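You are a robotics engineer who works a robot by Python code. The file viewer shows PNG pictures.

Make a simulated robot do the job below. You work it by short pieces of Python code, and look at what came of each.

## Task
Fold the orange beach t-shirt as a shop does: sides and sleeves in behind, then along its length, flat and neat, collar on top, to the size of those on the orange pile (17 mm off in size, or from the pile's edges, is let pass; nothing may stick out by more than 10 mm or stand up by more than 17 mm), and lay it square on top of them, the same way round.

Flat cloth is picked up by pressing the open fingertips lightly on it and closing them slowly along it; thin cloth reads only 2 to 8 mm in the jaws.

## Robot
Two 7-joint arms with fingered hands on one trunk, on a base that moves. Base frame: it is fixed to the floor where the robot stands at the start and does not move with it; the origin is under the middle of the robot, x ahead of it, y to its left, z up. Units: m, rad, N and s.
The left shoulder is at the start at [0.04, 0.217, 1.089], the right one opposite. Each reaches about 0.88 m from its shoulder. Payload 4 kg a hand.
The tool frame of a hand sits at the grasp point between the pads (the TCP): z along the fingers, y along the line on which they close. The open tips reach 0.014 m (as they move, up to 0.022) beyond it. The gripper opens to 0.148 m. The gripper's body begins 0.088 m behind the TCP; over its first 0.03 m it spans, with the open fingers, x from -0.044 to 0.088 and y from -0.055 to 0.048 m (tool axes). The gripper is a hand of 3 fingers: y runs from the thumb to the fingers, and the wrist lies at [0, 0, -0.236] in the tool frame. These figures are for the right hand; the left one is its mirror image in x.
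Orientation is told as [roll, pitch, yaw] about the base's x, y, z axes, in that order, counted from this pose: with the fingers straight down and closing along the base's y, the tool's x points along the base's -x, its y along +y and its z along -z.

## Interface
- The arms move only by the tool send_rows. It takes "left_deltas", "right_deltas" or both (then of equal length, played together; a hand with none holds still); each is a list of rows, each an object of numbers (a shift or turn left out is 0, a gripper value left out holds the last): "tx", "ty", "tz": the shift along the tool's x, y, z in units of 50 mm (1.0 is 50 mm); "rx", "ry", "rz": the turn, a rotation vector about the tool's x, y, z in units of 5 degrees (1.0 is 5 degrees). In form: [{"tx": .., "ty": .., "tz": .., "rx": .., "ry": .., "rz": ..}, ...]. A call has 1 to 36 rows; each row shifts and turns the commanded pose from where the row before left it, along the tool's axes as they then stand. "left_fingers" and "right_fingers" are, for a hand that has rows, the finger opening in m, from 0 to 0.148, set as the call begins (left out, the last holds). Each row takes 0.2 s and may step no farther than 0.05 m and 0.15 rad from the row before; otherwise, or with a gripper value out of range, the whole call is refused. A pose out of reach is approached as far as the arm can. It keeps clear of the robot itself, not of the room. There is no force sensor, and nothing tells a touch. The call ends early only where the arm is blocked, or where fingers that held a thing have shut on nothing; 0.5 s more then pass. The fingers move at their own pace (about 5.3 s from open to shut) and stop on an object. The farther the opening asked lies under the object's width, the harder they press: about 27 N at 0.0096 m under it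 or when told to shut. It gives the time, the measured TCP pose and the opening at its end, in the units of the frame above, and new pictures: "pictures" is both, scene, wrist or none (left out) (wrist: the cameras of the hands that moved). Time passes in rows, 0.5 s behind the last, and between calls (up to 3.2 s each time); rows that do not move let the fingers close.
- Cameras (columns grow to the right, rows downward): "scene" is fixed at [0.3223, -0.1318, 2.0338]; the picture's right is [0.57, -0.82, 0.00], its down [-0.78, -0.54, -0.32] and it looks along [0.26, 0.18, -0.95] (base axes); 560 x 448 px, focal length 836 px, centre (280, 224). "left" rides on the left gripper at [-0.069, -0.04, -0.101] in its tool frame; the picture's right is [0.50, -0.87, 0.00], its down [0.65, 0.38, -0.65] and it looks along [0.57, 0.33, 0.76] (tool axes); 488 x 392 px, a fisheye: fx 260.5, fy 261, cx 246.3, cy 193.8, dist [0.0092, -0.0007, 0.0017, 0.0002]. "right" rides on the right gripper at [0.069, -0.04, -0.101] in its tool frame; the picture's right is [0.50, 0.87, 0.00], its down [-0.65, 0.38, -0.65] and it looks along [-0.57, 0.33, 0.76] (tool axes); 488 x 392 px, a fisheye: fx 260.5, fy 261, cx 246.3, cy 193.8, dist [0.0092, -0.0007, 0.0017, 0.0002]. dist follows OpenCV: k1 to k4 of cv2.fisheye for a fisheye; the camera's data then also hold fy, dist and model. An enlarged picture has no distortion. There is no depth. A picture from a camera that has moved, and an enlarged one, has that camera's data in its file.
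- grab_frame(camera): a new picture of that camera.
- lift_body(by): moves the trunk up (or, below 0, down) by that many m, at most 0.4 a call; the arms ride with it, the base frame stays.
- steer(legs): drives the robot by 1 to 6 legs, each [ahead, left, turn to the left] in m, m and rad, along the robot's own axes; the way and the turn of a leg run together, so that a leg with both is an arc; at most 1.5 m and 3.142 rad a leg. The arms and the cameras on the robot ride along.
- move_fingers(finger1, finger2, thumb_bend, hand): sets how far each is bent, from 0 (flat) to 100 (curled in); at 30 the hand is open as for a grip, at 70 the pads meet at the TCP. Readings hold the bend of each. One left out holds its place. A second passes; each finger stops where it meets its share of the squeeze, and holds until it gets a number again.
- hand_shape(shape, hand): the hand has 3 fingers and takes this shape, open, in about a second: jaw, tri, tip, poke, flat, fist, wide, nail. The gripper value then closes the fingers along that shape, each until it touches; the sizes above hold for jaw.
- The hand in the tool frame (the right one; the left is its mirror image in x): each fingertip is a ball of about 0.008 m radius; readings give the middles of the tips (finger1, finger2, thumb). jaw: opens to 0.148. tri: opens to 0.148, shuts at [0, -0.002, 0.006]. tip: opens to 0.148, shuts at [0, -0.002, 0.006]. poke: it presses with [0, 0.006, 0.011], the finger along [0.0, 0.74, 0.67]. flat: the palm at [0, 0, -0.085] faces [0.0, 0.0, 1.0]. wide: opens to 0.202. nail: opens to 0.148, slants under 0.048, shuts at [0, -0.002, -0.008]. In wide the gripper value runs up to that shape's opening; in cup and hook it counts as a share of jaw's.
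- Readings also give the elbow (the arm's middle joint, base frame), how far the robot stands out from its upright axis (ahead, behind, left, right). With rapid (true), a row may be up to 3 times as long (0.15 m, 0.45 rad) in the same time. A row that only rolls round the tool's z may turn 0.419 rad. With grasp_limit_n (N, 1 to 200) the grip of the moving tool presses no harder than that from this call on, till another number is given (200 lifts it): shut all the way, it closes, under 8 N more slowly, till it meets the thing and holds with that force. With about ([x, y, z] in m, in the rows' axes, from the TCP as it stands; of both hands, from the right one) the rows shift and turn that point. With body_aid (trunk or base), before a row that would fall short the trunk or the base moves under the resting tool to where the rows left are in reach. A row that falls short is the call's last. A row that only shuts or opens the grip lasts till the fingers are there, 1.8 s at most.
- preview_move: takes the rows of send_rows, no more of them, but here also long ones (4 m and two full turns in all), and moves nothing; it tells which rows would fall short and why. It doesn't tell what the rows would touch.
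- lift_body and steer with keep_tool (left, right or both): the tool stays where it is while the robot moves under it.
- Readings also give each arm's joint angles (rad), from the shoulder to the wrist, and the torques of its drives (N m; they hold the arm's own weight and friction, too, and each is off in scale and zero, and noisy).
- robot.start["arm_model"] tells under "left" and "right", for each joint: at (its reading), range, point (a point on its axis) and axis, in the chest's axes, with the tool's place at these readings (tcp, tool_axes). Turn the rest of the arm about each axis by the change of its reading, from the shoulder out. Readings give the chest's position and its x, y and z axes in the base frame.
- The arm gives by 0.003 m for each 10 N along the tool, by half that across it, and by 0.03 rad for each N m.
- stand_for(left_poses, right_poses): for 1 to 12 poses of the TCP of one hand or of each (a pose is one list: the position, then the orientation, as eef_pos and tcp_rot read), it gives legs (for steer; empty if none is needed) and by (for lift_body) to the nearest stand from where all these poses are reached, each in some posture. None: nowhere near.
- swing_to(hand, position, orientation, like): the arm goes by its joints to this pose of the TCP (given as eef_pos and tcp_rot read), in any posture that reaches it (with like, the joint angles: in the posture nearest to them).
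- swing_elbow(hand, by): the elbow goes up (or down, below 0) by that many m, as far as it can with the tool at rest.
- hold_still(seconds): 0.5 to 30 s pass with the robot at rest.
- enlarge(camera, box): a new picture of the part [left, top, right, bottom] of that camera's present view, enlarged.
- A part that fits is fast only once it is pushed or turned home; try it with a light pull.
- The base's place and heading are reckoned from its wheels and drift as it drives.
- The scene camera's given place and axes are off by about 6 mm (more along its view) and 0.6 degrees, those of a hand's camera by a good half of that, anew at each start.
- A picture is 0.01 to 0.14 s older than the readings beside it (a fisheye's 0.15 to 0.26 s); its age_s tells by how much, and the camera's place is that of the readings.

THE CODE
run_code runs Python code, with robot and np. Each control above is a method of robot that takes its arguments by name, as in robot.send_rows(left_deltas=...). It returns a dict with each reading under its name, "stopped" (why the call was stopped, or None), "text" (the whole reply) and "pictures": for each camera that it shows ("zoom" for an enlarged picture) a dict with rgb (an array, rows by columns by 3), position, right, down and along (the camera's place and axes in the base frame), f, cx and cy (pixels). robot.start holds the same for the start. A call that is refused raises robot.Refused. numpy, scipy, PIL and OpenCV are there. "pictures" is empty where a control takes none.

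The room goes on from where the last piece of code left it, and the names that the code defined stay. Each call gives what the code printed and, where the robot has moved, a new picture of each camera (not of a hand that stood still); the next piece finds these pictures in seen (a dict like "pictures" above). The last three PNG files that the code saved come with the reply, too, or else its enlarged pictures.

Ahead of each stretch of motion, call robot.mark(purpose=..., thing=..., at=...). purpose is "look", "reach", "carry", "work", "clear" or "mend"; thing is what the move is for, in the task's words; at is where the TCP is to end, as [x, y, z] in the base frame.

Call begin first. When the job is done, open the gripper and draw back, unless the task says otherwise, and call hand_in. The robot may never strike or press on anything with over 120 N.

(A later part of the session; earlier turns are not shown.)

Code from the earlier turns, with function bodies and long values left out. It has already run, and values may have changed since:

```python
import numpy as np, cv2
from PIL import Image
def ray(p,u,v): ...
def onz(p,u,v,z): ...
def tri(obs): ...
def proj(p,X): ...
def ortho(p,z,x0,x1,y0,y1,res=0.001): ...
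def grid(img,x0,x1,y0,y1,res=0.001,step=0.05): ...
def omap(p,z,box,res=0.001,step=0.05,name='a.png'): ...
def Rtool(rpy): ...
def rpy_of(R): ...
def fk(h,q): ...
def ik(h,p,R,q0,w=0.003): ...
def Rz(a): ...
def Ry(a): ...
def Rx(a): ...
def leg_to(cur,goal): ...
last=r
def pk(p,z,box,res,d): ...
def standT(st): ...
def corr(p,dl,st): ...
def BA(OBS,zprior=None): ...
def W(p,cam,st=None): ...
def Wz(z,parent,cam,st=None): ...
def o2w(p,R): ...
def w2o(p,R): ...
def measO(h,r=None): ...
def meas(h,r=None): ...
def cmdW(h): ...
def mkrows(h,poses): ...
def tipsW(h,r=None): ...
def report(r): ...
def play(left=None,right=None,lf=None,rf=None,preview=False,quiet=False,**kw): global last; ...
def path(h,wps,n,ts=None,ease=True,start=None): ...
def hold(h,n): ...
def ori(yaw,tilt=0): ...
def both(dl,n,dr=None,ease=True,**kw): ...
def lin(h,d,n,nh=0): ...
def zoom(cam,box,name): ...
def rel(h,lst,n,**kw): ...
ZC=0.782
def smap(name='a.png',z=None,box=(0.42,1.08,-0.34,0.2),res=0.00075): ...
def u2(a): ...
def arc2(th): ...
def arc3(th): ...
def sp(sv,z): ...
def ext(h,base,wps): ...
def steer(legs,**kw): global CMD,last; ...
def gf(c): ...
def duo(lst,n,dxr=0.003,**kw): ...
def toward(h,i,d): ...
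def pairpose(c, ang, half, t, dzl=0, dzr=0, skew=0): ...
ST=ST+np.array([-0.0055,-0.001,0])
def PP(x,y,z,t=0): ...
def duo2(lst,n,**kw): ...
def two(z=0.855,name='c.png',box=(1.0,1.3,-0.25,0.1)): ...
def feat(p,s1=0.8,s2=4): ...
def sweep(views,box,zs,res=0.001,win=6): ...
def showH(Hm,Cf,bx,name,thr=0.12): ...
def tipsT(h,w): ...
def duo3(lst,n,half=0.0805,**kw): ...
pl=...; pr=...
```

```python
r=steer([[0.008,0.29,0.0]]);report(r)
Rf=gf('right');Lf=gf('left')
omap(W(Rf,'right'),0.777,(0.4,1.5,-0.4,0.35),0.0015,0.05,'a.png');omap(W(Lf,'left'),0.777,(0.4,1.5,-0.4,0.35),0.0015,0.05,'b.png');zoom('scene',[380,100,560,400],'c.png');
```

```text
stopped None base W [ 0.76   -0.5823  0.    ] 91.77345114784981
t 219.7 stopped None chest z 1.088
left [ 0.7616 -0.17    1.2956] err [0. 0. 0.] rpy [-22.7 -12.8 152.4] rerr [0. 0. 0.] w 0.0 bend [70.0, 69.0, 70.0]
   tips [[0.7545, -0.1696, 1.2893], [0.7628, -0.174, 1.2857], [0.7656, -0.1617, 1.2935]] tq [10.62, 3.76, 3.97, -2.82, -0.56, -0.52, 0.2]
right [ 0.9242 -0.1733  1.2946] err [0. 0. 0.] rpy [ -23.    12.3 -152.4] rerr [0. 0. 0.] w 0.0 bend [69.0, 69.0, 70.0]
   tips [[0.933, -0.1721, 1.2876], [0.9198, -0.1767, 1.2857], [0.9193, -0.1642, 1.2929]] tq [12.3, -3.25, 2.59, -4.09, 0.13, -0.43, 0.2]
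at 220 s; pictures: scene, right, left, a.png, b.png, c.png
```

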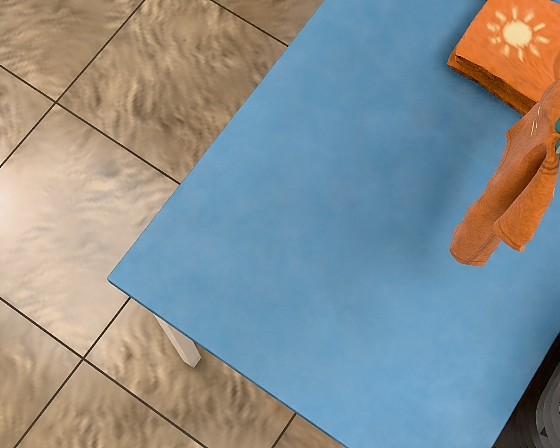

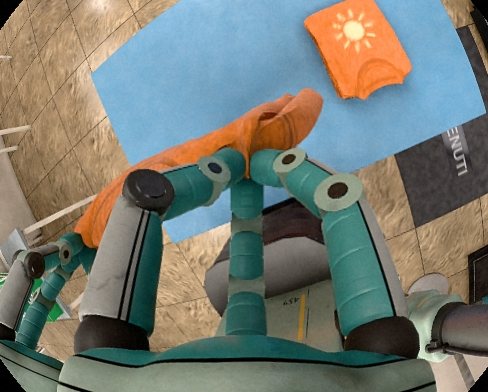

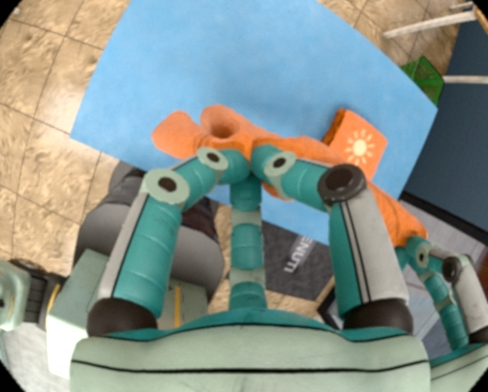

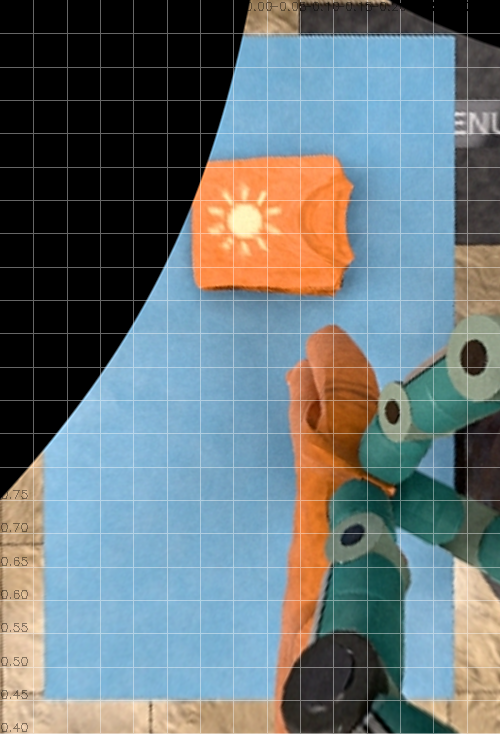

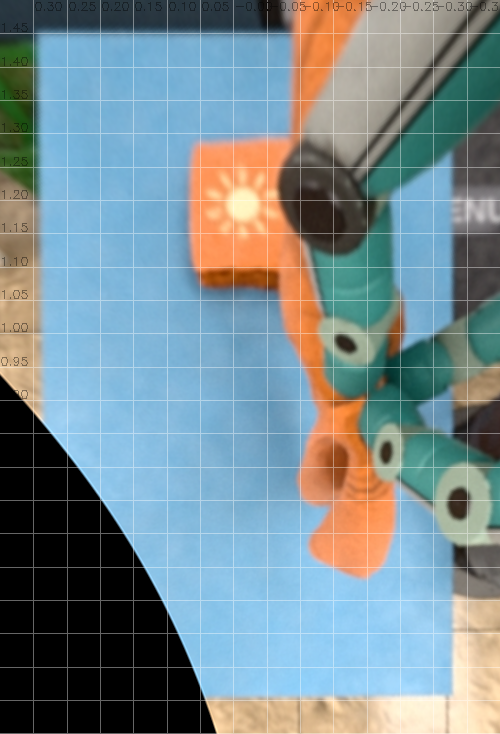

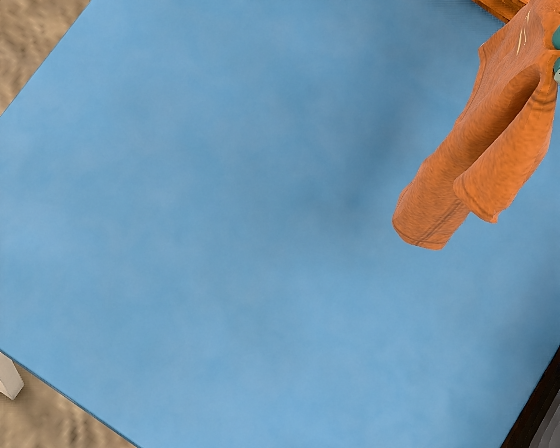

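```python
pl,pr=duo3([(0.80,-0.06,1.28,34),(0.745,0.08,1.245,44),(0.73,0.125,1.225,47)],18)
def after(pl,pr,lst,n,half=0.0805,**kw):
    return (path('left',[([x-half,y+0.0015,z],Rx(t)@ori(150)) for x,y,z,t in lst],n,start=pl[-1],**kw),path('right',[([x+half,y-0.0015,z],Rx(t)@ori(210)) for x,y,z,t in lst],n,start=pr[-1],**kw))
LAY=[(0.73,0.085,1.18,44),(0.73,-0.02,1.08,34),(0.73,-0.13,0.965,20),(0.73,-0.235,0.86,6),(0.73,-0.285,0.81,0)]
ql,qr=after(pl,pr,LAY,16)
play(pl+ql,pr+qr,preview=True)
```

```text
every row is in reach
left fingertips at the last pose, as now bent (base frame): [[0.675, -0.302, 0.803], [0.684, -0.308, 0.802], [0.687, -0.293, 0.803]]
right fingertips at the last pose, as now bent (base frame): [[0.852, -0.318, 0.803], [0.839, -0.323, 0.803], [0.839, -0.307, 0.804]]
at 224 s; pictures: scene
```

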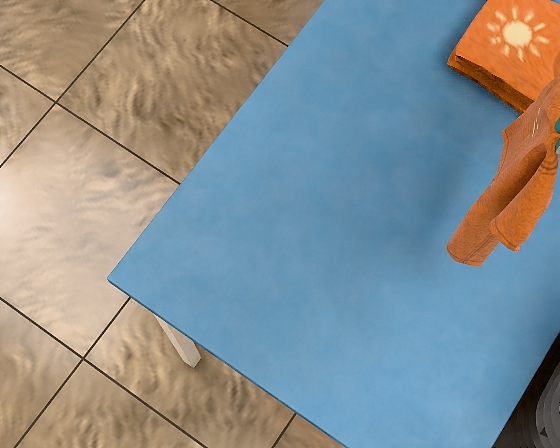

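```python
ql,qr=after(pl,pr,LAY[:2]+[(0.73,-0.08,1.018,27)],15)
r=play(pl+ql,pr+qr)
smap('a.png',box=(0.42,1.08,-0.34,0.28));Z1=zoom('right',[40,0,360,320],'b.png');Z2=zoom('left',[130,0,450,320],'c.png')
```

```text
t 235.0 stopped None chest z 1.0881
left [ 0.6489 -0.0775  1.0178] err [-0.6  1.  -0.2] rpy [-23.8 -13.  152.9] rerr [-0.1 -0.1  0.1] w 0.0 bend [70.0, 69.0, 70.0]
   tips [[0.6418, -0.0771, 1.0115], [0.6501, -0.0814, 1.0079], [0.6529, -0.0692, 1.0158]] tq [14.79, 0.48, 6.16, -0.63, -0.74, -0.42, 0.16]
right [ 0.8091 -0.0812  1.0184] err [-1.4  0.3  0.4] rpy [ -23.7   13.  -152.7] rerr [-0.1  0.1  0. ] w 0.0 bend [69.0, 69.0, 70.0]
   tips [[0.818, -0.0798, 1.0115], [0.8054, -0.0847, 1.0093], [0.8042, -0.072, 1.0168]] tq [20.22, -0.29, 4.61, -2.31, 0.09, -0.24, 0.18]
at 236 s; pictures: scene, right, left, a.png, b.png, c.png
```

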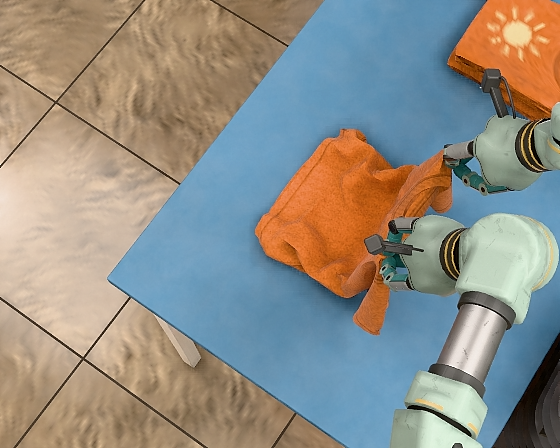

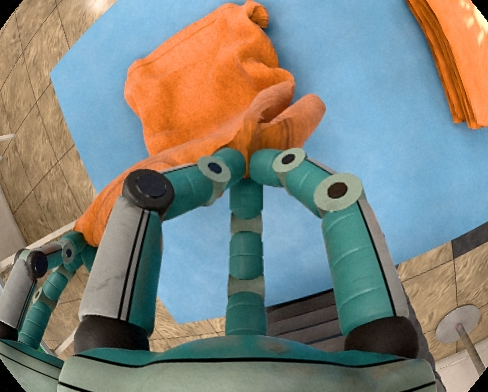

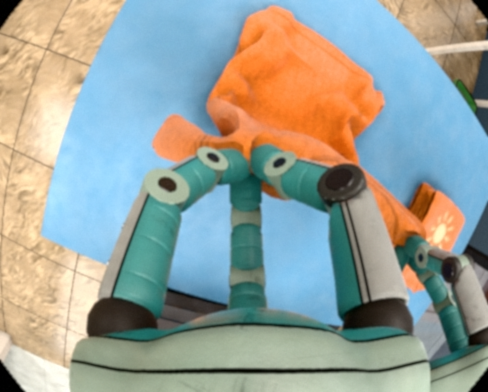

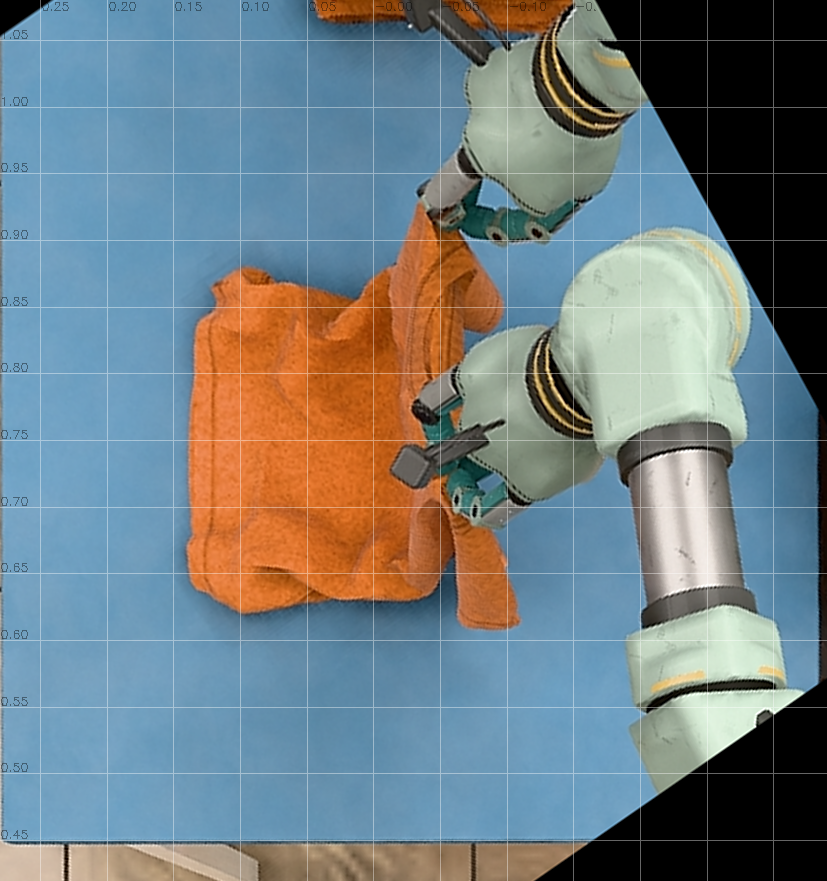

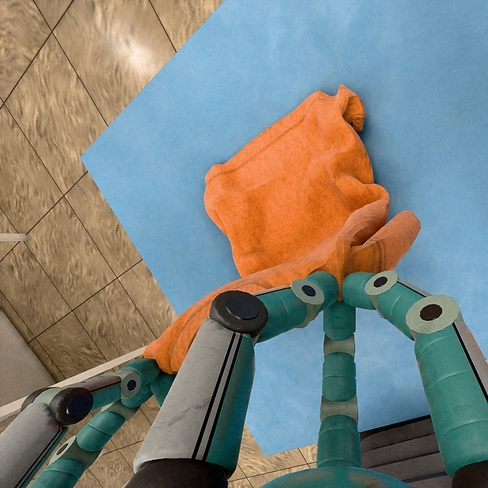

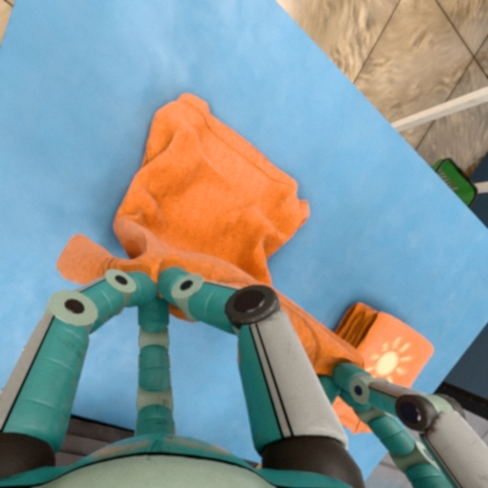

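```python
pl,pr=duo3([(0.73,-0.14,0.957,19),(0.73,-0.24,0.86,6),(0.73,-0.29,0.808,0)],16)
r=play(pl,pr)
smap('a.png',box=(0.42,1.08,-0.34,0.28));Z3=zoom('scene',[300,110,460,240],'b.png')
```

```text
t 242.8 stopped None chest z 1.0878
left [ 0.649  -0.2881  0.8078] err [-0.5  0.4 -0.2] rpy [ -0.1   0.2 150.1] rerr [ 0.  -0.2  0.1] w 0.0 bend [70.0, 69.0, 70.0]
   tips [[0.642, -0.2906, 0.802], [0.6503, -0.296, 0.8007], [0.653, -0.2816, 0.8023]] tq [12.97, 1.36, 5.62, 1.97, -0.16, -0.21, 0.25]
right [ 0.8093 -0.2918  0.8087] err [-1.2 -0.3  0.7] rpy [   0.2    0.2 -150.1] rerr [-0.  -0.3 -0.1] w 0.0 bend [69.0, 69.0, 70.0]
   tips [[0.8181, -0.2938, 0.8019], [0.8056, -0.299, 0.8022], [0.8054, -0.2844, 0.8029]] tq [17.03, -0.53, 3.95, 0.28, 0.45, -0.02, 0.19]
at 244 s; pictures: scene, right, left, a.png, b.png
```

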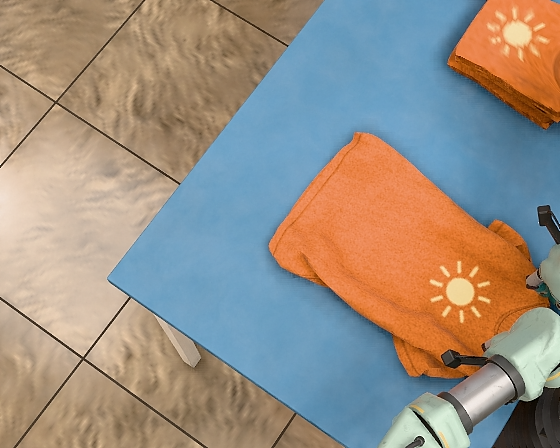

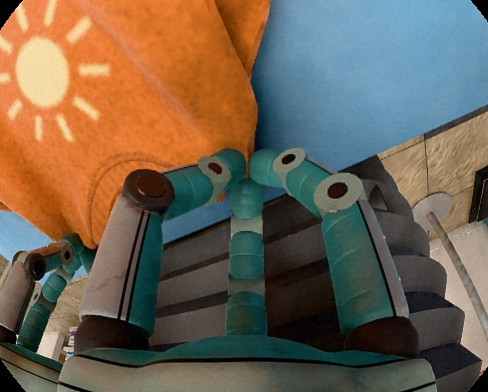

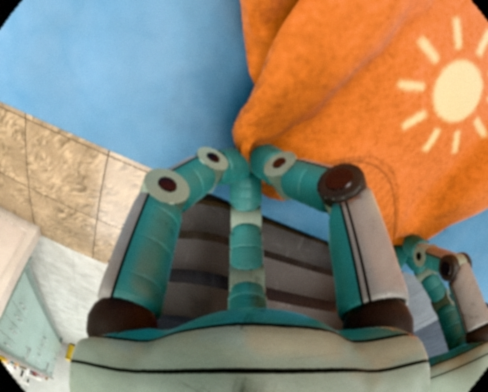

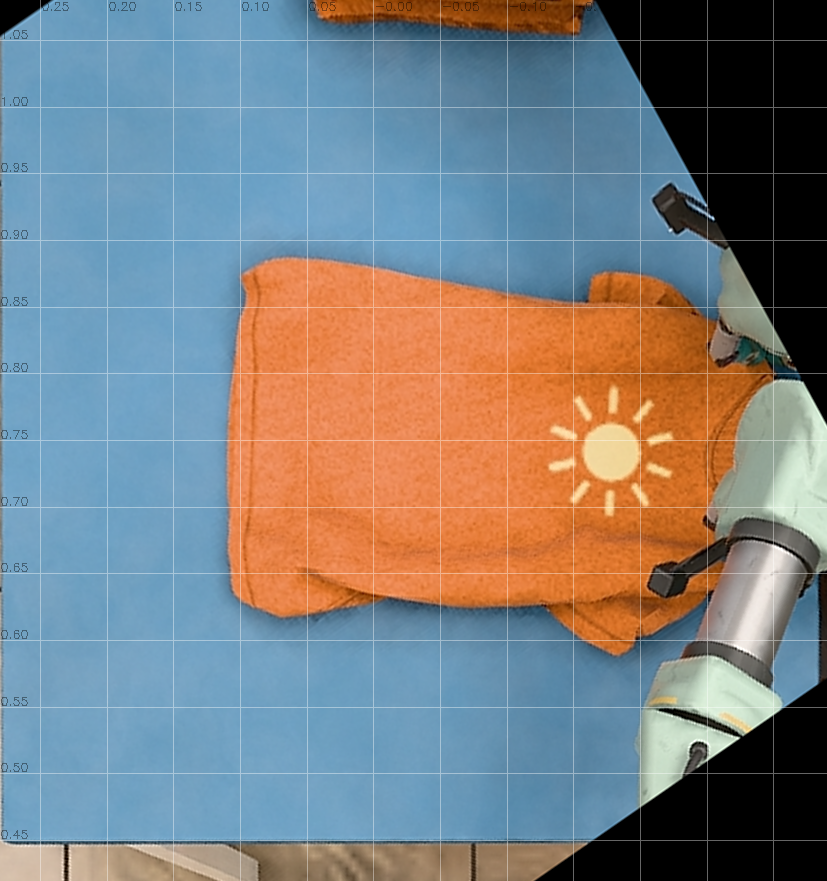

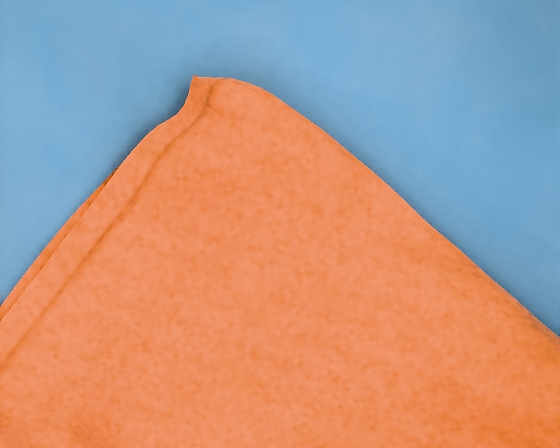

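```python
w=0.048
RgL=ori(60,25);tt=tipsT('left',w)@RgL.T;print(tt)
pm=(tt[1]+tt[2])/2
gL=np.array([0.833,0.086,0.7868])-pm;print(gL)
p0=cmdW('left')[0]
pl=lin('left',[-0.004,-0.002,0.002],4)
pl+=path('left',[(p0+[-0.008,0.0,0.045],ori(150)),([0.70,-0.10,0.90],ori(110,10)),([0.80,0.06,0.875],ori(70,22)),(gL+[0,0,0.035],RgL)],22,ts=[0.15,0.48,0.8,1],start=pl[-1])
play(pl+[(gL,RgL)],hold('right',len(pl)+1),preview=True)
robot.mark(purpose='reach',thing='hem of the orange beach t-shirt',at=list(w2o(gL,np.eye(3))[0]))
r=play(pl,None,w)
omap(W(gf('left'),'left'),ZC,(0.6,0.95,-0.1,0.16),0.0005,0.02,'a.png');smap('b.png',box=(0.42,1.08,-0.34,0.28));Z2=zoom('left',[130,60,400,330],'c.png')
```

```text
[[-0.      0.0315  0.0081]
 [-0.0277 -0.012  -0.0122]
 [ 0.0277 -0.012  -0.0122]]
[0.833 0.098 0.799]
every row is in reach
left fingertips at the last pose, as now bent (base frame): [[0.892, 0.076, 0.797], [0.886, 0.068, 0.792], [0.901, 0.065, 0.792]]
right fingertips at the last pose, as now bent (base frame): [[0.851, -0.323, 0.801], [0.838, -0.327, 0.801], [0.839, -0.313, 0.802]]
t 253.5 stopped None chest z 1.0877
left [0.8324 0.0989 0.8344] err [-0.6  0.9  0.4] rpy [ 12.9 -21.6  57.7] rerr [-0.  -0.3  0.1] w 0.0491 bend [57.0, 57.0, 57.0]
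   tips [[0.8328, 0.1302, 0.843], [0.8055, 0.0872, 0.8221], [0.8597, 0.0879, 0.823]] tq [20.41, 2.15, 4.33, -0.8, -0.47, -0.53, 0.24]
right [ 0.8096 -0.2915  0.8087] err [-0.9 -0.   0.7] rpy [   0.2    0.1 -150.1] rerr [-0.1 -0.2 -0.1] w 0.0 bend [69.0, 70.0, 70.0]
   tips [[0.8185, -0.2935, 0.8019], [0.806, -0.2987, 0.8022], [0.8057, -0.2841, 0.8029]] tq [17.37, 0.09, 3.82, 0.63, 0.36, 0.0, 0.21]
at 254 s; pictures: scene, left, a.png, b.png, c.png
```

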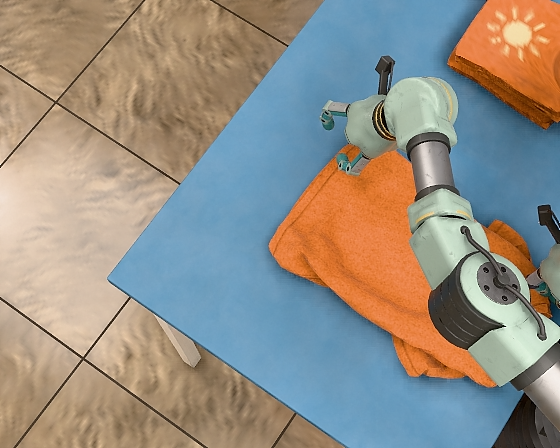

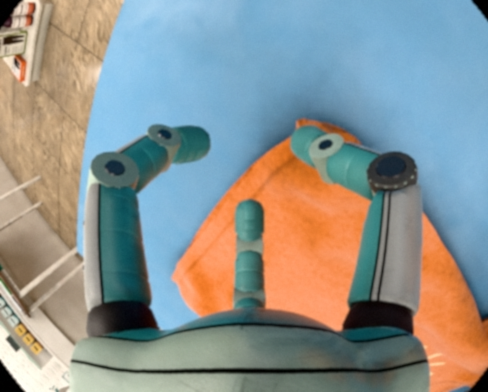

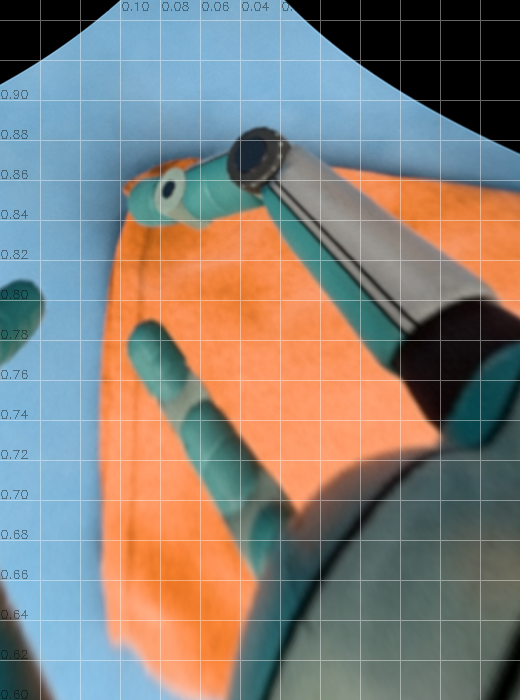

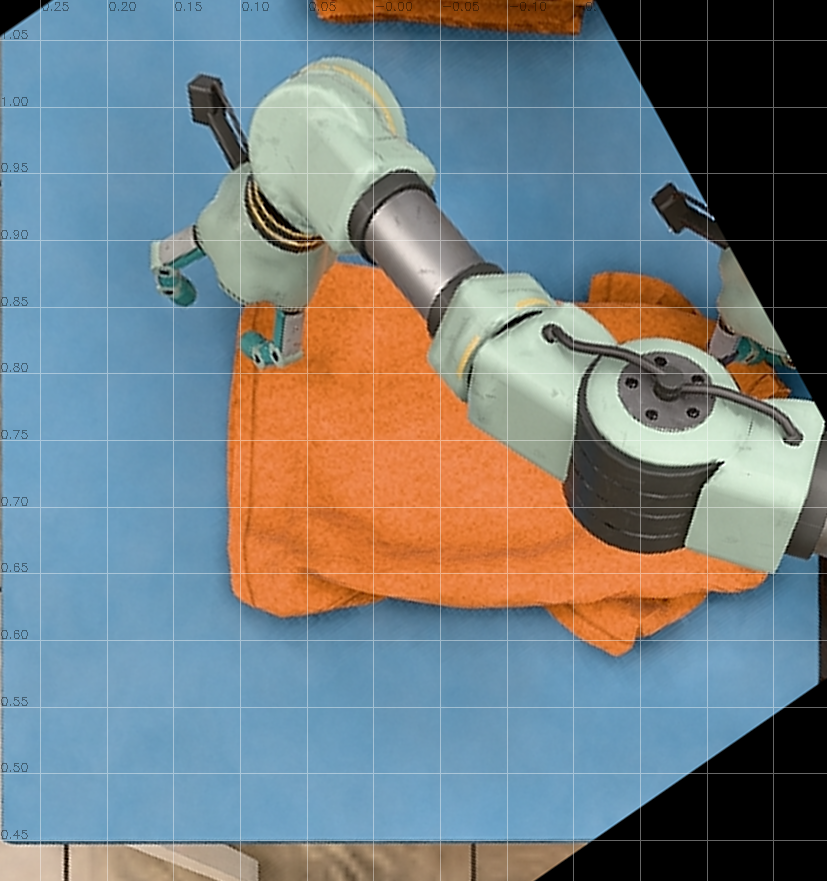

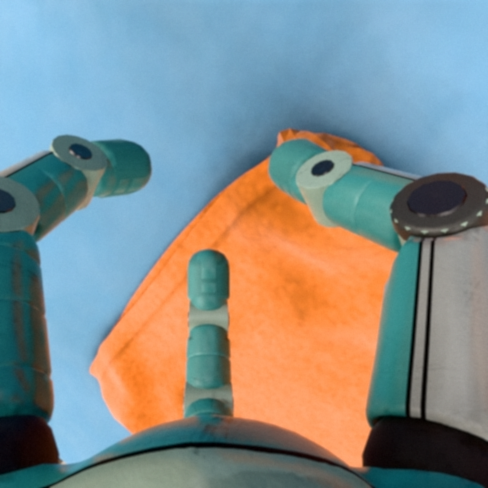

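```python
import inspect
print(cmdW('left'),cmdW('right'),ST)
```

```text
(array([0.833, 0.098, 0.834]), array([[-0.5   , -0.866 , -0.    ],
       [-0.7849,  0.4532,  0.4226],
       [-0.366 ,  0.2113, -0.9063]])) (array([ 0.8105, -0.2915,  0.808 ]), array([[ 0.866,  0.5  ,  0.   ],
       [ 0.5  , -0.866, -0.   ],
       [-0.   ,  0.   , -1.   ]])) [-0.0544 -0.0342  0.0747]
at 254 s; pictures: none, as the robot has not moved
```

```python
smap('a.png',box=(0.42,1.08,-0.36,0.2))
pl=gf('left');pr=gf('right')
Image.fromarray(np.hstack([pl['rgb'],pr['rgb']])).save('b.png')
omap(W(pl,'left'),0.790,(0.70,0.95,-0.05,0.2),0.0004,0.02,'c.png')
report(last)
```

```text
t 253.5 stopped None chest z 1.0877
left [0.8324 0.0989 0.8344] err [-0.6  0.9  0.4] rpy [ 12.9 -21.6  57.7] rerr [-0.  -0.3  0.1] w 0.0491 bend [57.0, 57.0, 57.0]
   tips [[0.8328, 0.1302, 0.843], [0.8055, 0.0872, 0.8221], [0.8597, 0.0879, 0.823]] tq [20.41, 2.15, 4.33, -0.8, -0.47, -0.53, 0.24]
right [ 0.8096 -0.2915  0.8087] err [-0.9 -0.   0.7] rpy [   0.2    0.1 -150.1] rerr [-0.1 -0.2 -0.1] w 0.0 bend [69.0, 70.0, 70.0]
   tips [[0.8185, -0.2935, 0.8019], [0.806, -0.2987, 0.8022], [0.8057, -0.2841, 0.8029]] tq [17.37, 0.09, 3.82, 0.63, 0.36, 0.0, 0.21]
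at 254 s; pictures: a.png, b.png, c.png
```

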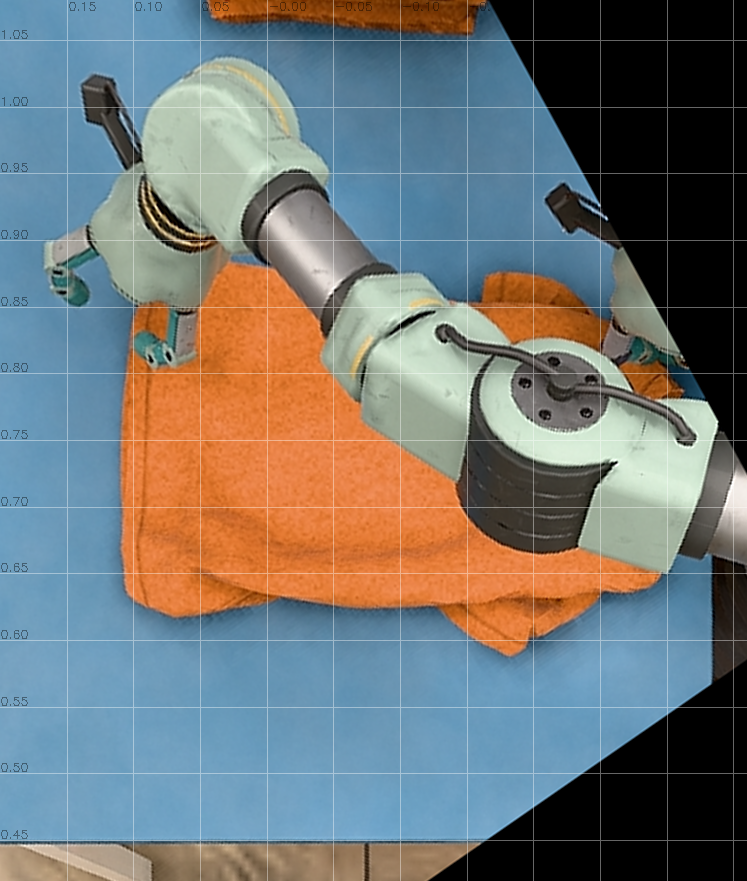

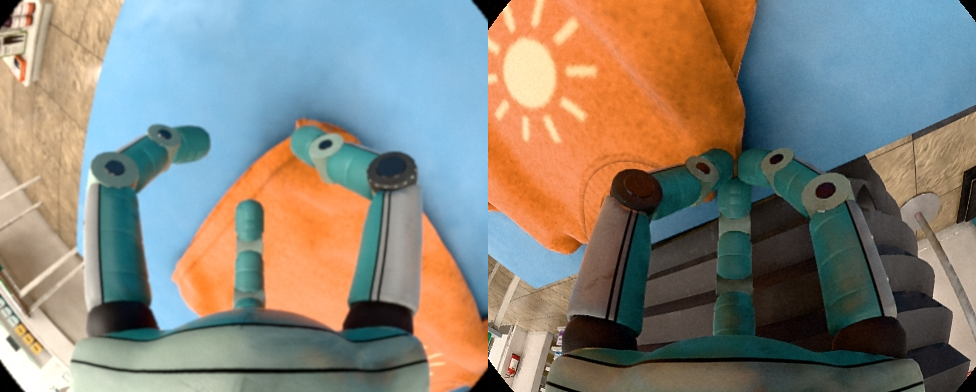

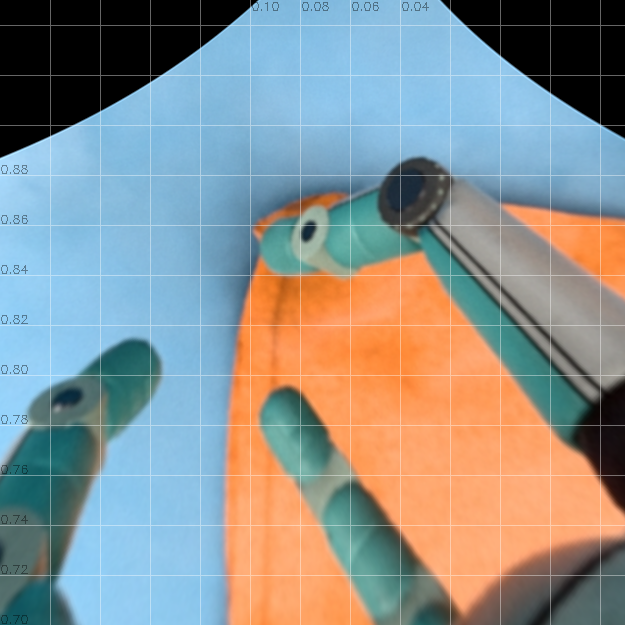

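```python
gL=np.array([0.829,0.098,0.799])
robot.mark(purpose="reach",thing="orange t-shirt, hem at the side fold line",at=list(w2o(gL,np.eye(3))[0]))
ps=path('left',[(gL,RgL)],5)
r=play(left=ps+[ps[-1]]*1)
T=tipsT('left',0.049)
mid=(T[1]+T[2])/2;mid[2]=0
d=RgL@(mid/np.linalg.norm(mid))*0.010
print(d)
```

```text
t 255.1 stopped None chest z 1.0878
left [0.8289 0.0989 0.8022] err [-0.1  0.9  3.2] rpy [ 12.9 -21.7  57.7] rerr [ 0.1 -0.3  0.1] w 0.0489 bend [57.0, 58.0, 57.0]
   tips [[0.8293, 0.1302, 0.8109], [0.8024, 0.0881, 0.7916], [0.8562, 0.0879, 0.7908]] tq [16.59, 2.41, 2.95, -0.08, -0.07, -0.26, 0.11]
right [ 0.8096 -0.292   0.8089] err [-0.9 -0.5  0.9] rpy [   0.2    0.1 -150.1] rerr [-0.1 -0.2 -0.1] w 0.0 bend [69.0, 70.0, 70.0]
   tips [[0.8184, -0.294, 0.8021], [0.8059, -0.2992, 0.8024], [0.8057, -0.2846, 0.8031]] tq [17.27, 0.38, 3.8, 0.29, 0.41, -0.11, 0.17]
[ 0.     -0.0091 -0.0042]
at 255 s; pictures: scene, left
```

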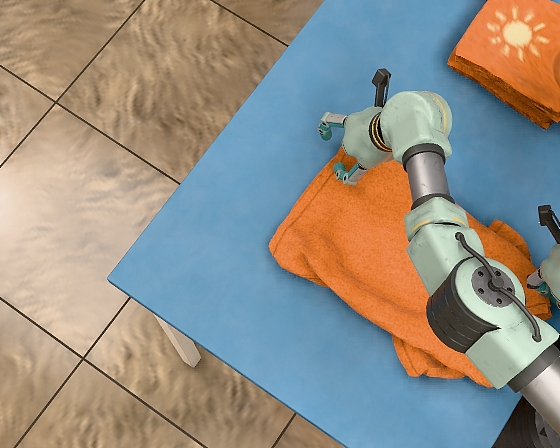

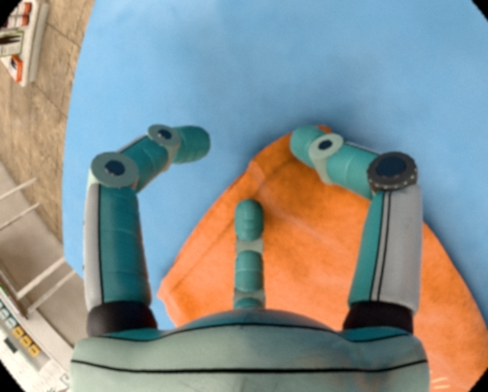

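```python
robot.mark(purpose="reach",thing="orange t-shirt, pinch the hem",at=list(w2o(gL+d,np.eye(3))[0]))
r=play(left=lin('left',d,9,4),lf=0.0,grasp_limit_n=26)
zl=zoom('left',[170,90,340,240],'a.png')
```

```text
t 258.0 stopped None chest z 1.0878
left [0.8287 0.0897 0.7979] err [-0.3  0.7  3.1] rpy [ 12.9 -21.8  57.7] rerr [ 0.1 -0.3  0.1] w 0.0 bend [69.0, 69.0, 70.0]
   tips [[0.8284, 0.1013, 0.7959], [0.8188, 0.0902, 0.7913], [0.8363, 0.0884, 0.7904]] tq [15.94, 2.03, 3.36, -1.02, 0.02, -0.05, 0.12]
right [ 0.8097 -0.2918  0.8088] err [-0.8 -0.3  0.8] rpy [   0.2    0.1 -150.1] rerr [-0.1 -0.2 -0.1] w 0.0 bend [69.0, 70.0, 70.0]
   tips [[0.8185, -0.2938, 0.802], [0.806, -0.299, 0.8023], [0.8058, -0.2844, 0.803]] tq [17.8, 0.3, 3.76, 0.79, 0.42, 0.0, 0.21]
at 258 s; pictures: scene, left, a.png
```

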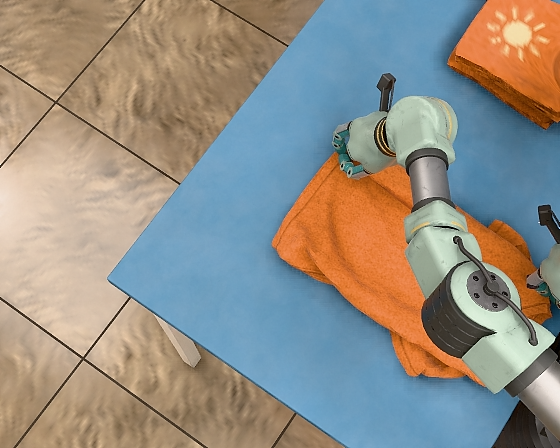

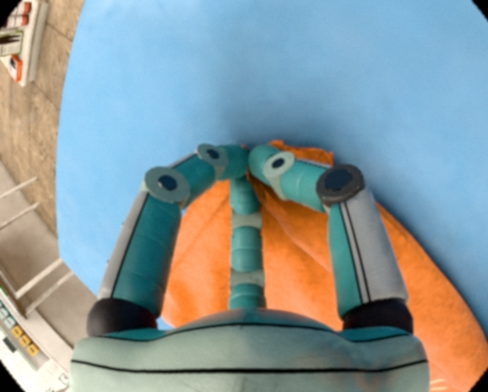

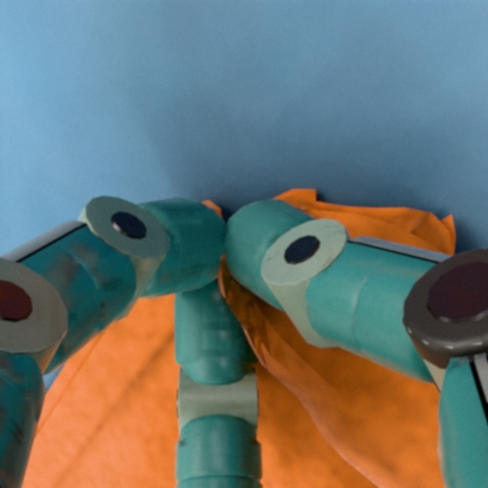

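```python
pL0,RL0=cmdW('left');pR0,RR0=cmdW('right')
def sm(u): u=np.clip(u,0,1);return 3*u*u-2*u**3
def lineposes(n,yend=0.05,zend=1.15,tiltend=10,L=0.39):
    c0=(pL0+pR0)/2;dv=pL0-pR0;L0=np.linalg.norm(dv[:2]);a0=np.degrees(np.arctan2(dv[1],dv[0]))
    Ls=[];Rs=[]
    for k in range(1,n+1):
        s=k/n
        zs=sm(s/0.62)*0.6+0.4*min(1,s/0.62)
        th=sm((s-0.28)/0.72)
        cx=c0[0]+(0.755-c0[0])*sm(s/0.6)
        cy=c0[1]+(yend-c0[1])*sm((s-0.55)/0.45)
        a=a0+(180-a0)*th;Lk=L0+(L-L0)*sm(s/0.5)
        e=np.r_[np.cos(np.radians(a)),np.sin(np.radians(a)),0]
        zl_=pL0[2]+(zend-pL0[2])*zs;zr_=pR0[2]+(zend-pR0[2])*zs
        Ls.append((np.r_[cx,cy,zl_]+e*Lk/2,Rz(90*th)@ori(60,25+(tiltend-25)*sm(s/0.9))))
        Rs.append((np.r_[cx,cy,zr_]-e*Lk/2,Rz(90*th)@RR0))
    return Ls,Rs
Ls,Rs=lineposes(26)
print(max(np.linalg.norm(Ls[i+1][0]-Ls[i][0]) for i in range(25)),max(np.linalg.norm(Rs[i+1][0]-Rs[i][0]) for i in range(25)))
play(Ls,Rs,preview=True)
```

```text
0.03357444314743483 0.0409559342322026
left hand would fall short: row 19, 20, 21, 22 (row 19: the arm is stretched; short by 0.006 m and 0.07 rad; the last pose is in reach with the trunk moved by 0.1 m; with body_aid the robot looks for a place from which the rows are in reach)
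right hand would fall short: row 25, 26 (row 25: the arm is stretched; short by 0.006 m and 0.017 rad; the last pose is in reach with the trunk moved by 0.05 m; with body_aid the robot looks for a place from which the rows are in reach)
left fingertips at the last pose, as now bent (base frame): [[0.609, 0.038, 1.144], [0.617, 0.029, 1.144], [0.621, 0.044, 1.143]]
right fingertips at the last pose, as now bent (base frame): [[1.009, 0.018, 1.144], [1.013, 0.005, 1.144], [0.999, 0.006, 1.145]]
at 261 s; pictures: scene
```

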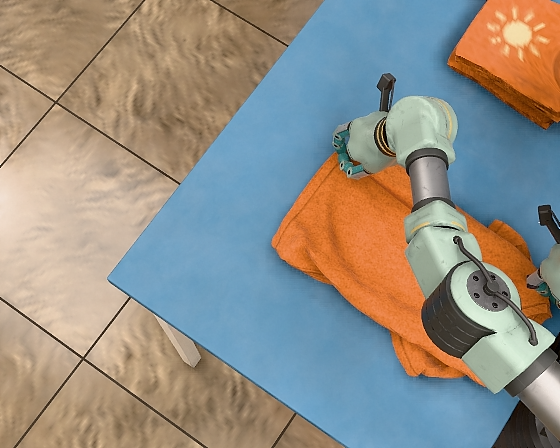

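```python
def lineposes(n,yend=0.04,zend=1.15,tiltend=8,L=0.39,fw=15):
    c0=(pL0+pR0)/2;dv=pL0-pR0;L0=np.linalg.norm(dv[:2]);a0=np.degrees(np.arctan2(dv[1],dv[0]))
    Ls=[];Rs=[]
    for k in range(1,n+1):
        s=k/n
        zs=sm(s/0.62)*0.6+0.4*min(1,s/0.62)
        th=sm((s-0.26)/0.70)
        cx=c0[0]+(0.755-c0[0])*sm(s/0.6)
        cy=c0[1]+(yend-c0[1])*sm((s-0.62)/0.38)
        a=a0+(180-a0)*th;Lk=L0+(L-L0)*sm(s/0.5)
        e=np.r_[np.cos(np.radians(a)),np.sin(np.radians(a)),0]
        zl_=pL0[2]+(zend-pL0[2])*zs;zr_=pR0[2]+(zend-pR0[2])*zs
        Ls.append((np.r_[cx,cy,zl_]+e*Lk/2,Rx(fw*th)@Rz(90*th)@ori(60,25+(tiltend-25)*sm(s/0.9))))
        Rs.append((np.r_[cx,cy,zr_]-e*Lk/2,Rx(fw*th)@Rz(90*th)@RR0))
    return Ls,Rs
Ls,Rs=lineposes(26)
print(max(np.linalg.norm(Ls[i+1][0]-Ls[i][0]) for i in range(25)),max(np.linalg.norm(Rs[i+1][0]-Rs[i][0]) for i in range(25)))
play(Ls,Rs,preview=True)
```

```text
0.03516854759054944 0.04043236716178062
every row is in reach
left fingertips at the last pose, as now bent (base frame): [[0.608, 0.03, 1.144], [0.616, 0.021, 1.141], [0.621, 0.036, 1.145]]
right fingertips at the last pose, as now bent (base frame): [[1.008, 0.009, 1.146], [1.012, -0.004, 1.143], [0.998, -0.003, 1.144]]
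at 261 s; pictures: scene
```

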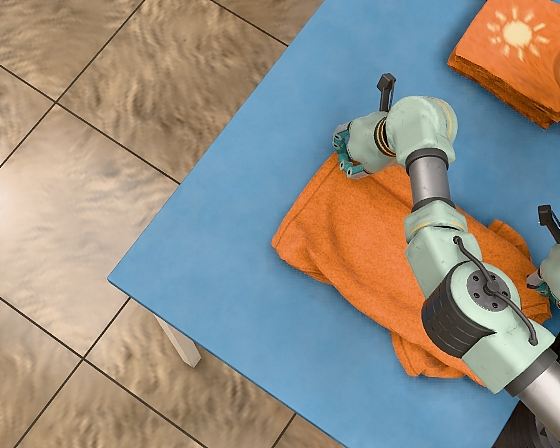

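```python
robot.mark(purpose="work",thing="orange t-shirt, lift by the side fold line and turn it",at=list(w2o(Rs[-1][0],np.eye(3))[0]))
r=play(Ls[:7],Rs[:7])
```

```text
t 262.5 stopped None chest z 1.0877
left [0.801  0.0914 0.9422] err [-0.5 -0.1  0.1] rpy [ 11.1 -18.3  58.3] rerr [-0.1  0.1  0.1] w 0.0 bend [69.0, 70.0, 70.0]
   tips [[0.8, 0.1021, 0.9382], [0.7915, 0.0939, 0.9366], [0.8081, 0.0901, 0.9349]] tq [20.53, 3.3, 4.42, -2.1, -0.3, -0.58, 0.12]
right [ 0.782  -0.2945  0.9497] err [-1.1 -0.4 -0.2] rpy [   0.2    0.2 -150.1] rerr [-0.  -0.3 -0.2] w 0.0 bend [69.0, 70.0, 70.0]
   tips [[0.7909, -0.2964, 0.9429], [0.7783, -0.3017, 0.9432], [0.7781, -0.287, 0.9439]] tq [18.4, -0.01, 4.31, -2.13, 0.44, 0.03, 0.17]
at 263 s; pictures: scene, right, left
```

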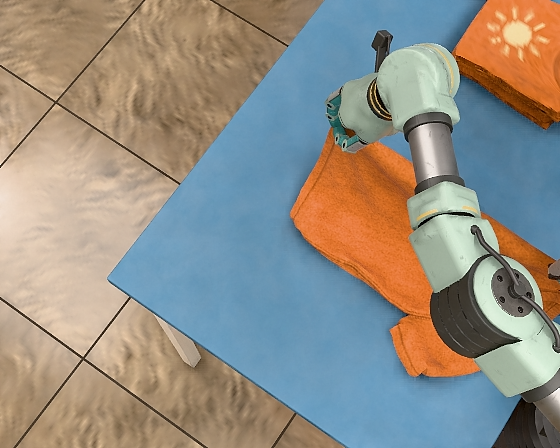

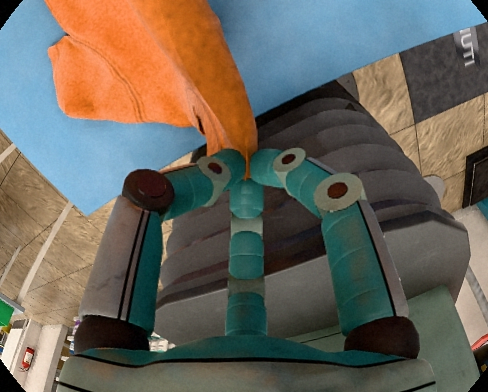

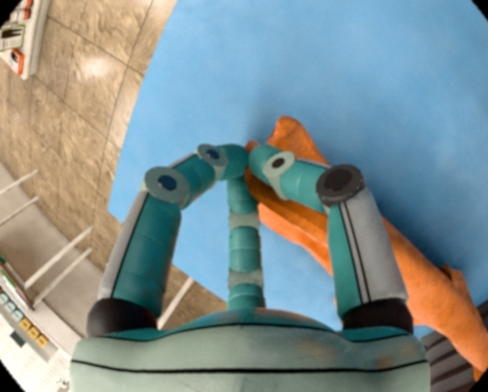

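```python
r=play(Ls[7:],Rs[7:])
z1=zoom('scene',[230,60,530,360],'a.png')
```

```text
t 268.4 stopped None chest z 1.0877
left [0.5586 0.0404 1.1499] err [-1.4  0.4 -0.1] rpy [ -9.2 -14.2 151.9] rerr [-0.1  0.  -0.3] w 0.0 bend [69.0, 70.0, 70.0]
   tips [[0.5487, 0.0427, 1.1436], [0.5575, 0.0338, 1.1418], [0.5616, 0.049, 1.1452]] tq [17.59, 1.61, 4.67, -1.69, -0.5, -0.58, 0.28]
right [0.9477 0.04   1.1499] err [-2.3  0.  -0.1] rpy [  7.8  12.8 -59.3] rerr [-0.1 -0.2 -0.2] w 0.0 bend [70.0, 69.0, 70.0]
   tips [[0.9518, 0.0489, 1.1456], [0.9544, 0.0373, 1.1415], [0.9403, 0.0377, 1.1433]] tq [22.48, -1.1, 3.68, -2.49, 0.2, -0.36, 0.22]
at 269 s; pictures: scene, right, left, a.png
```

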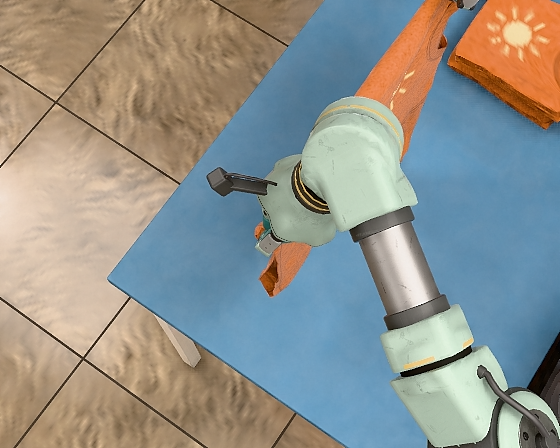

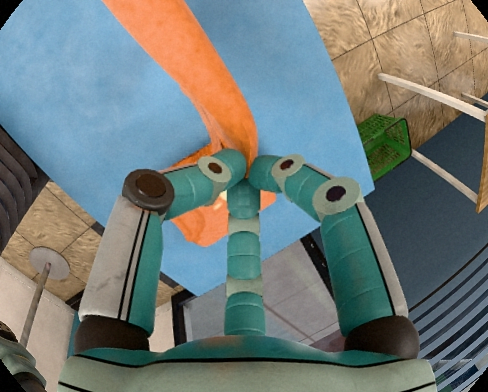

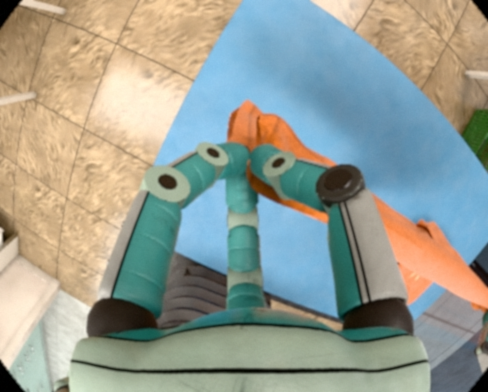

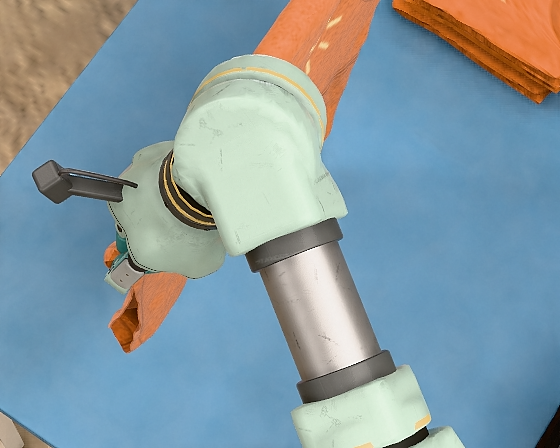

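```python
z1=zoom('scene',[330,0,530,180],'a.png')
z2=zoom('right',[90,0,330,260],'b.png')
z3=zoom('left',[200,80,488,340],'c.png')
```

```text
at 270 s; pictures: a.png, b.png, c.png
```

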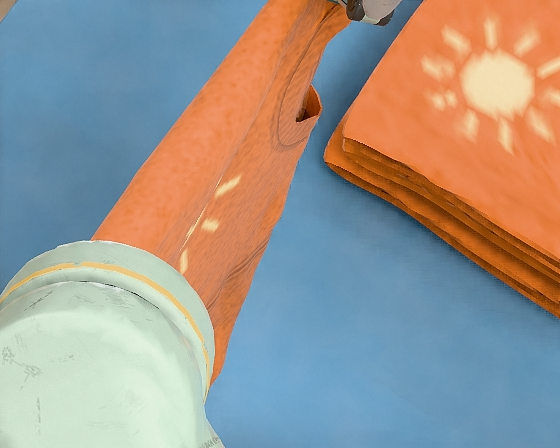

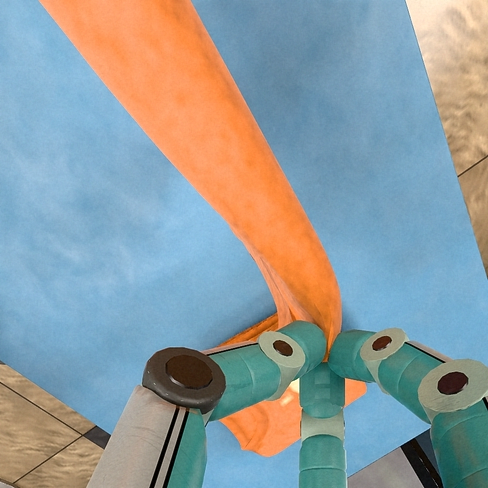

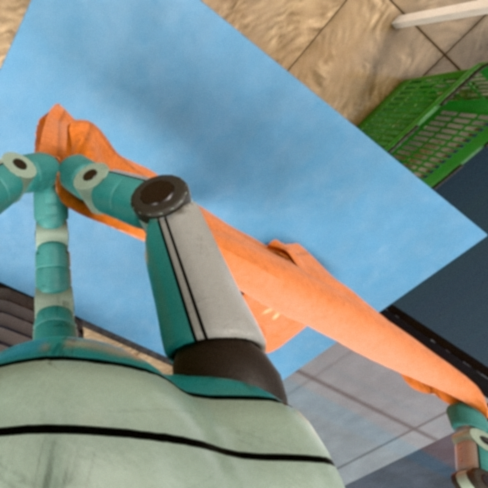

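```python
RLe=Rz(90)@ori(60,8);RRe=ori(300)
eL=np.array([0.560,-0.285,0.812]);eR=np.array([0.950,-0.285,0.812])
robot.mark(purpose="work",thing="orange t-shirt, lay it front down with the first side folded in",at=list(w2o(eR,np.eye(3))[0]))
Ls=path('left',[(np.array([0.56,-0.13,0.975]),Rx(7)@RLe),(eL,RLe)],20)
Rs=path('right',[(np.array([0.95,-0.13,0.975]),Rx(7)@RRe),(eR,RRe)],20)
play(Ls,Rs,preview=True)
```

```text
right hand would fall short: row 19, 20 (row 19: joint 4 at its end (1 is at the shoulder); short by 0.016 m and 0.0 rad; the last pose is in reach with the trunk moved by 0.1 m; with body_aid the robot looks for a place from which the rows are in reach)
left fingertips at the last pose, as now bent (base frame): [[0.584, -0.294, 0.805], [0.591, -0.304, 0.806], [0.597, -0.289, 0.804]]
right fingertips at the last pose, as now bent (base frame): [[0.986, -0.318, 0.807], [0.988, -0.331, 0.806], [0.975, -0.328, 0.807]]
at 270 s; pictures: scene
```

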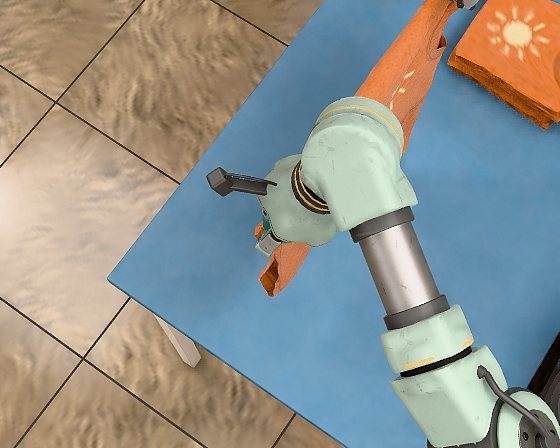

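```python
RLe=Rx(-5)@Rz(90)@ori(60,8);RRe=ori(300,-5)
eL=np.array([0.560,-0.272,0.812]);eR=np.array([0.950,-0.272,0.812])
Ls=path('left',[(np.array([0.56,-0.125,0.975]),Rx(9)@RLe),(eL,RLe)],20)
Rs=path('right',[(np.array([0.95,-0.125,0.975]),Rx(9)@RRe),(eR,RRe)],20)
txt=robot.preview_move(left_deltas=mkrows('left',Ls)[0],right_deltas=mkrows('right',Rs)[0])['text'];print(txt)
if txt.startswith('every'):
    r=play(Ls,Rs)
    smap('a.png',box=(0.45,1.10,-0.34,0.2))
```

```text
every row is in reach
left fingertips at the last pose, as now bent (base frame): [[0.585, -0.282, 0.804], [0.592, -0.292, 0.806], [0.598, -0.276, 0.803]]
right fingertips at the last pose, as now bent (base frame): [[0.987, -0.306, 0.806], [0.988, -0.318, 0.806], [0.975, -0.316, 0.807]]
t 275.1 stopped None chest z 1.0876
left [ 0.5597 -0.2706  0.8117] err [-0.3  1.4 -0.3] rpy [  8.3  -4.5 149.3] rerr [ 0.1  0.1 -0. ] w 0.0 bend [69.0, 70.0, 70.0]
   tips [[0.5498, -0.2706, 0.805], [0.5587, -0.2796, 0.8063], [0.5626, -0.2641, 0.8043]] tq [13.17, 0.98, 5.36, 1.82, -0.14, -0.03, 0.22]
right [ 0.9487 -0.272   0.812 ] err [-1.3  0.   0. ] rpy [ -2.4  -4.5 -60. ] rerr [-0.1 -0.2 -0.1] w 0.0 bend [81.0, 75.0, 97.0]
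   tips [[0.964, -0.2887, 0.8196], [0.9362, -0.2818, 0.811], [0.9588, -0.2664, 0.8126]] tq [15.78, 0.07, 3.56, 0.39, 0.43, 0.09, 0.21]
at 275 s; pictures: scene, right, left, a.png
```

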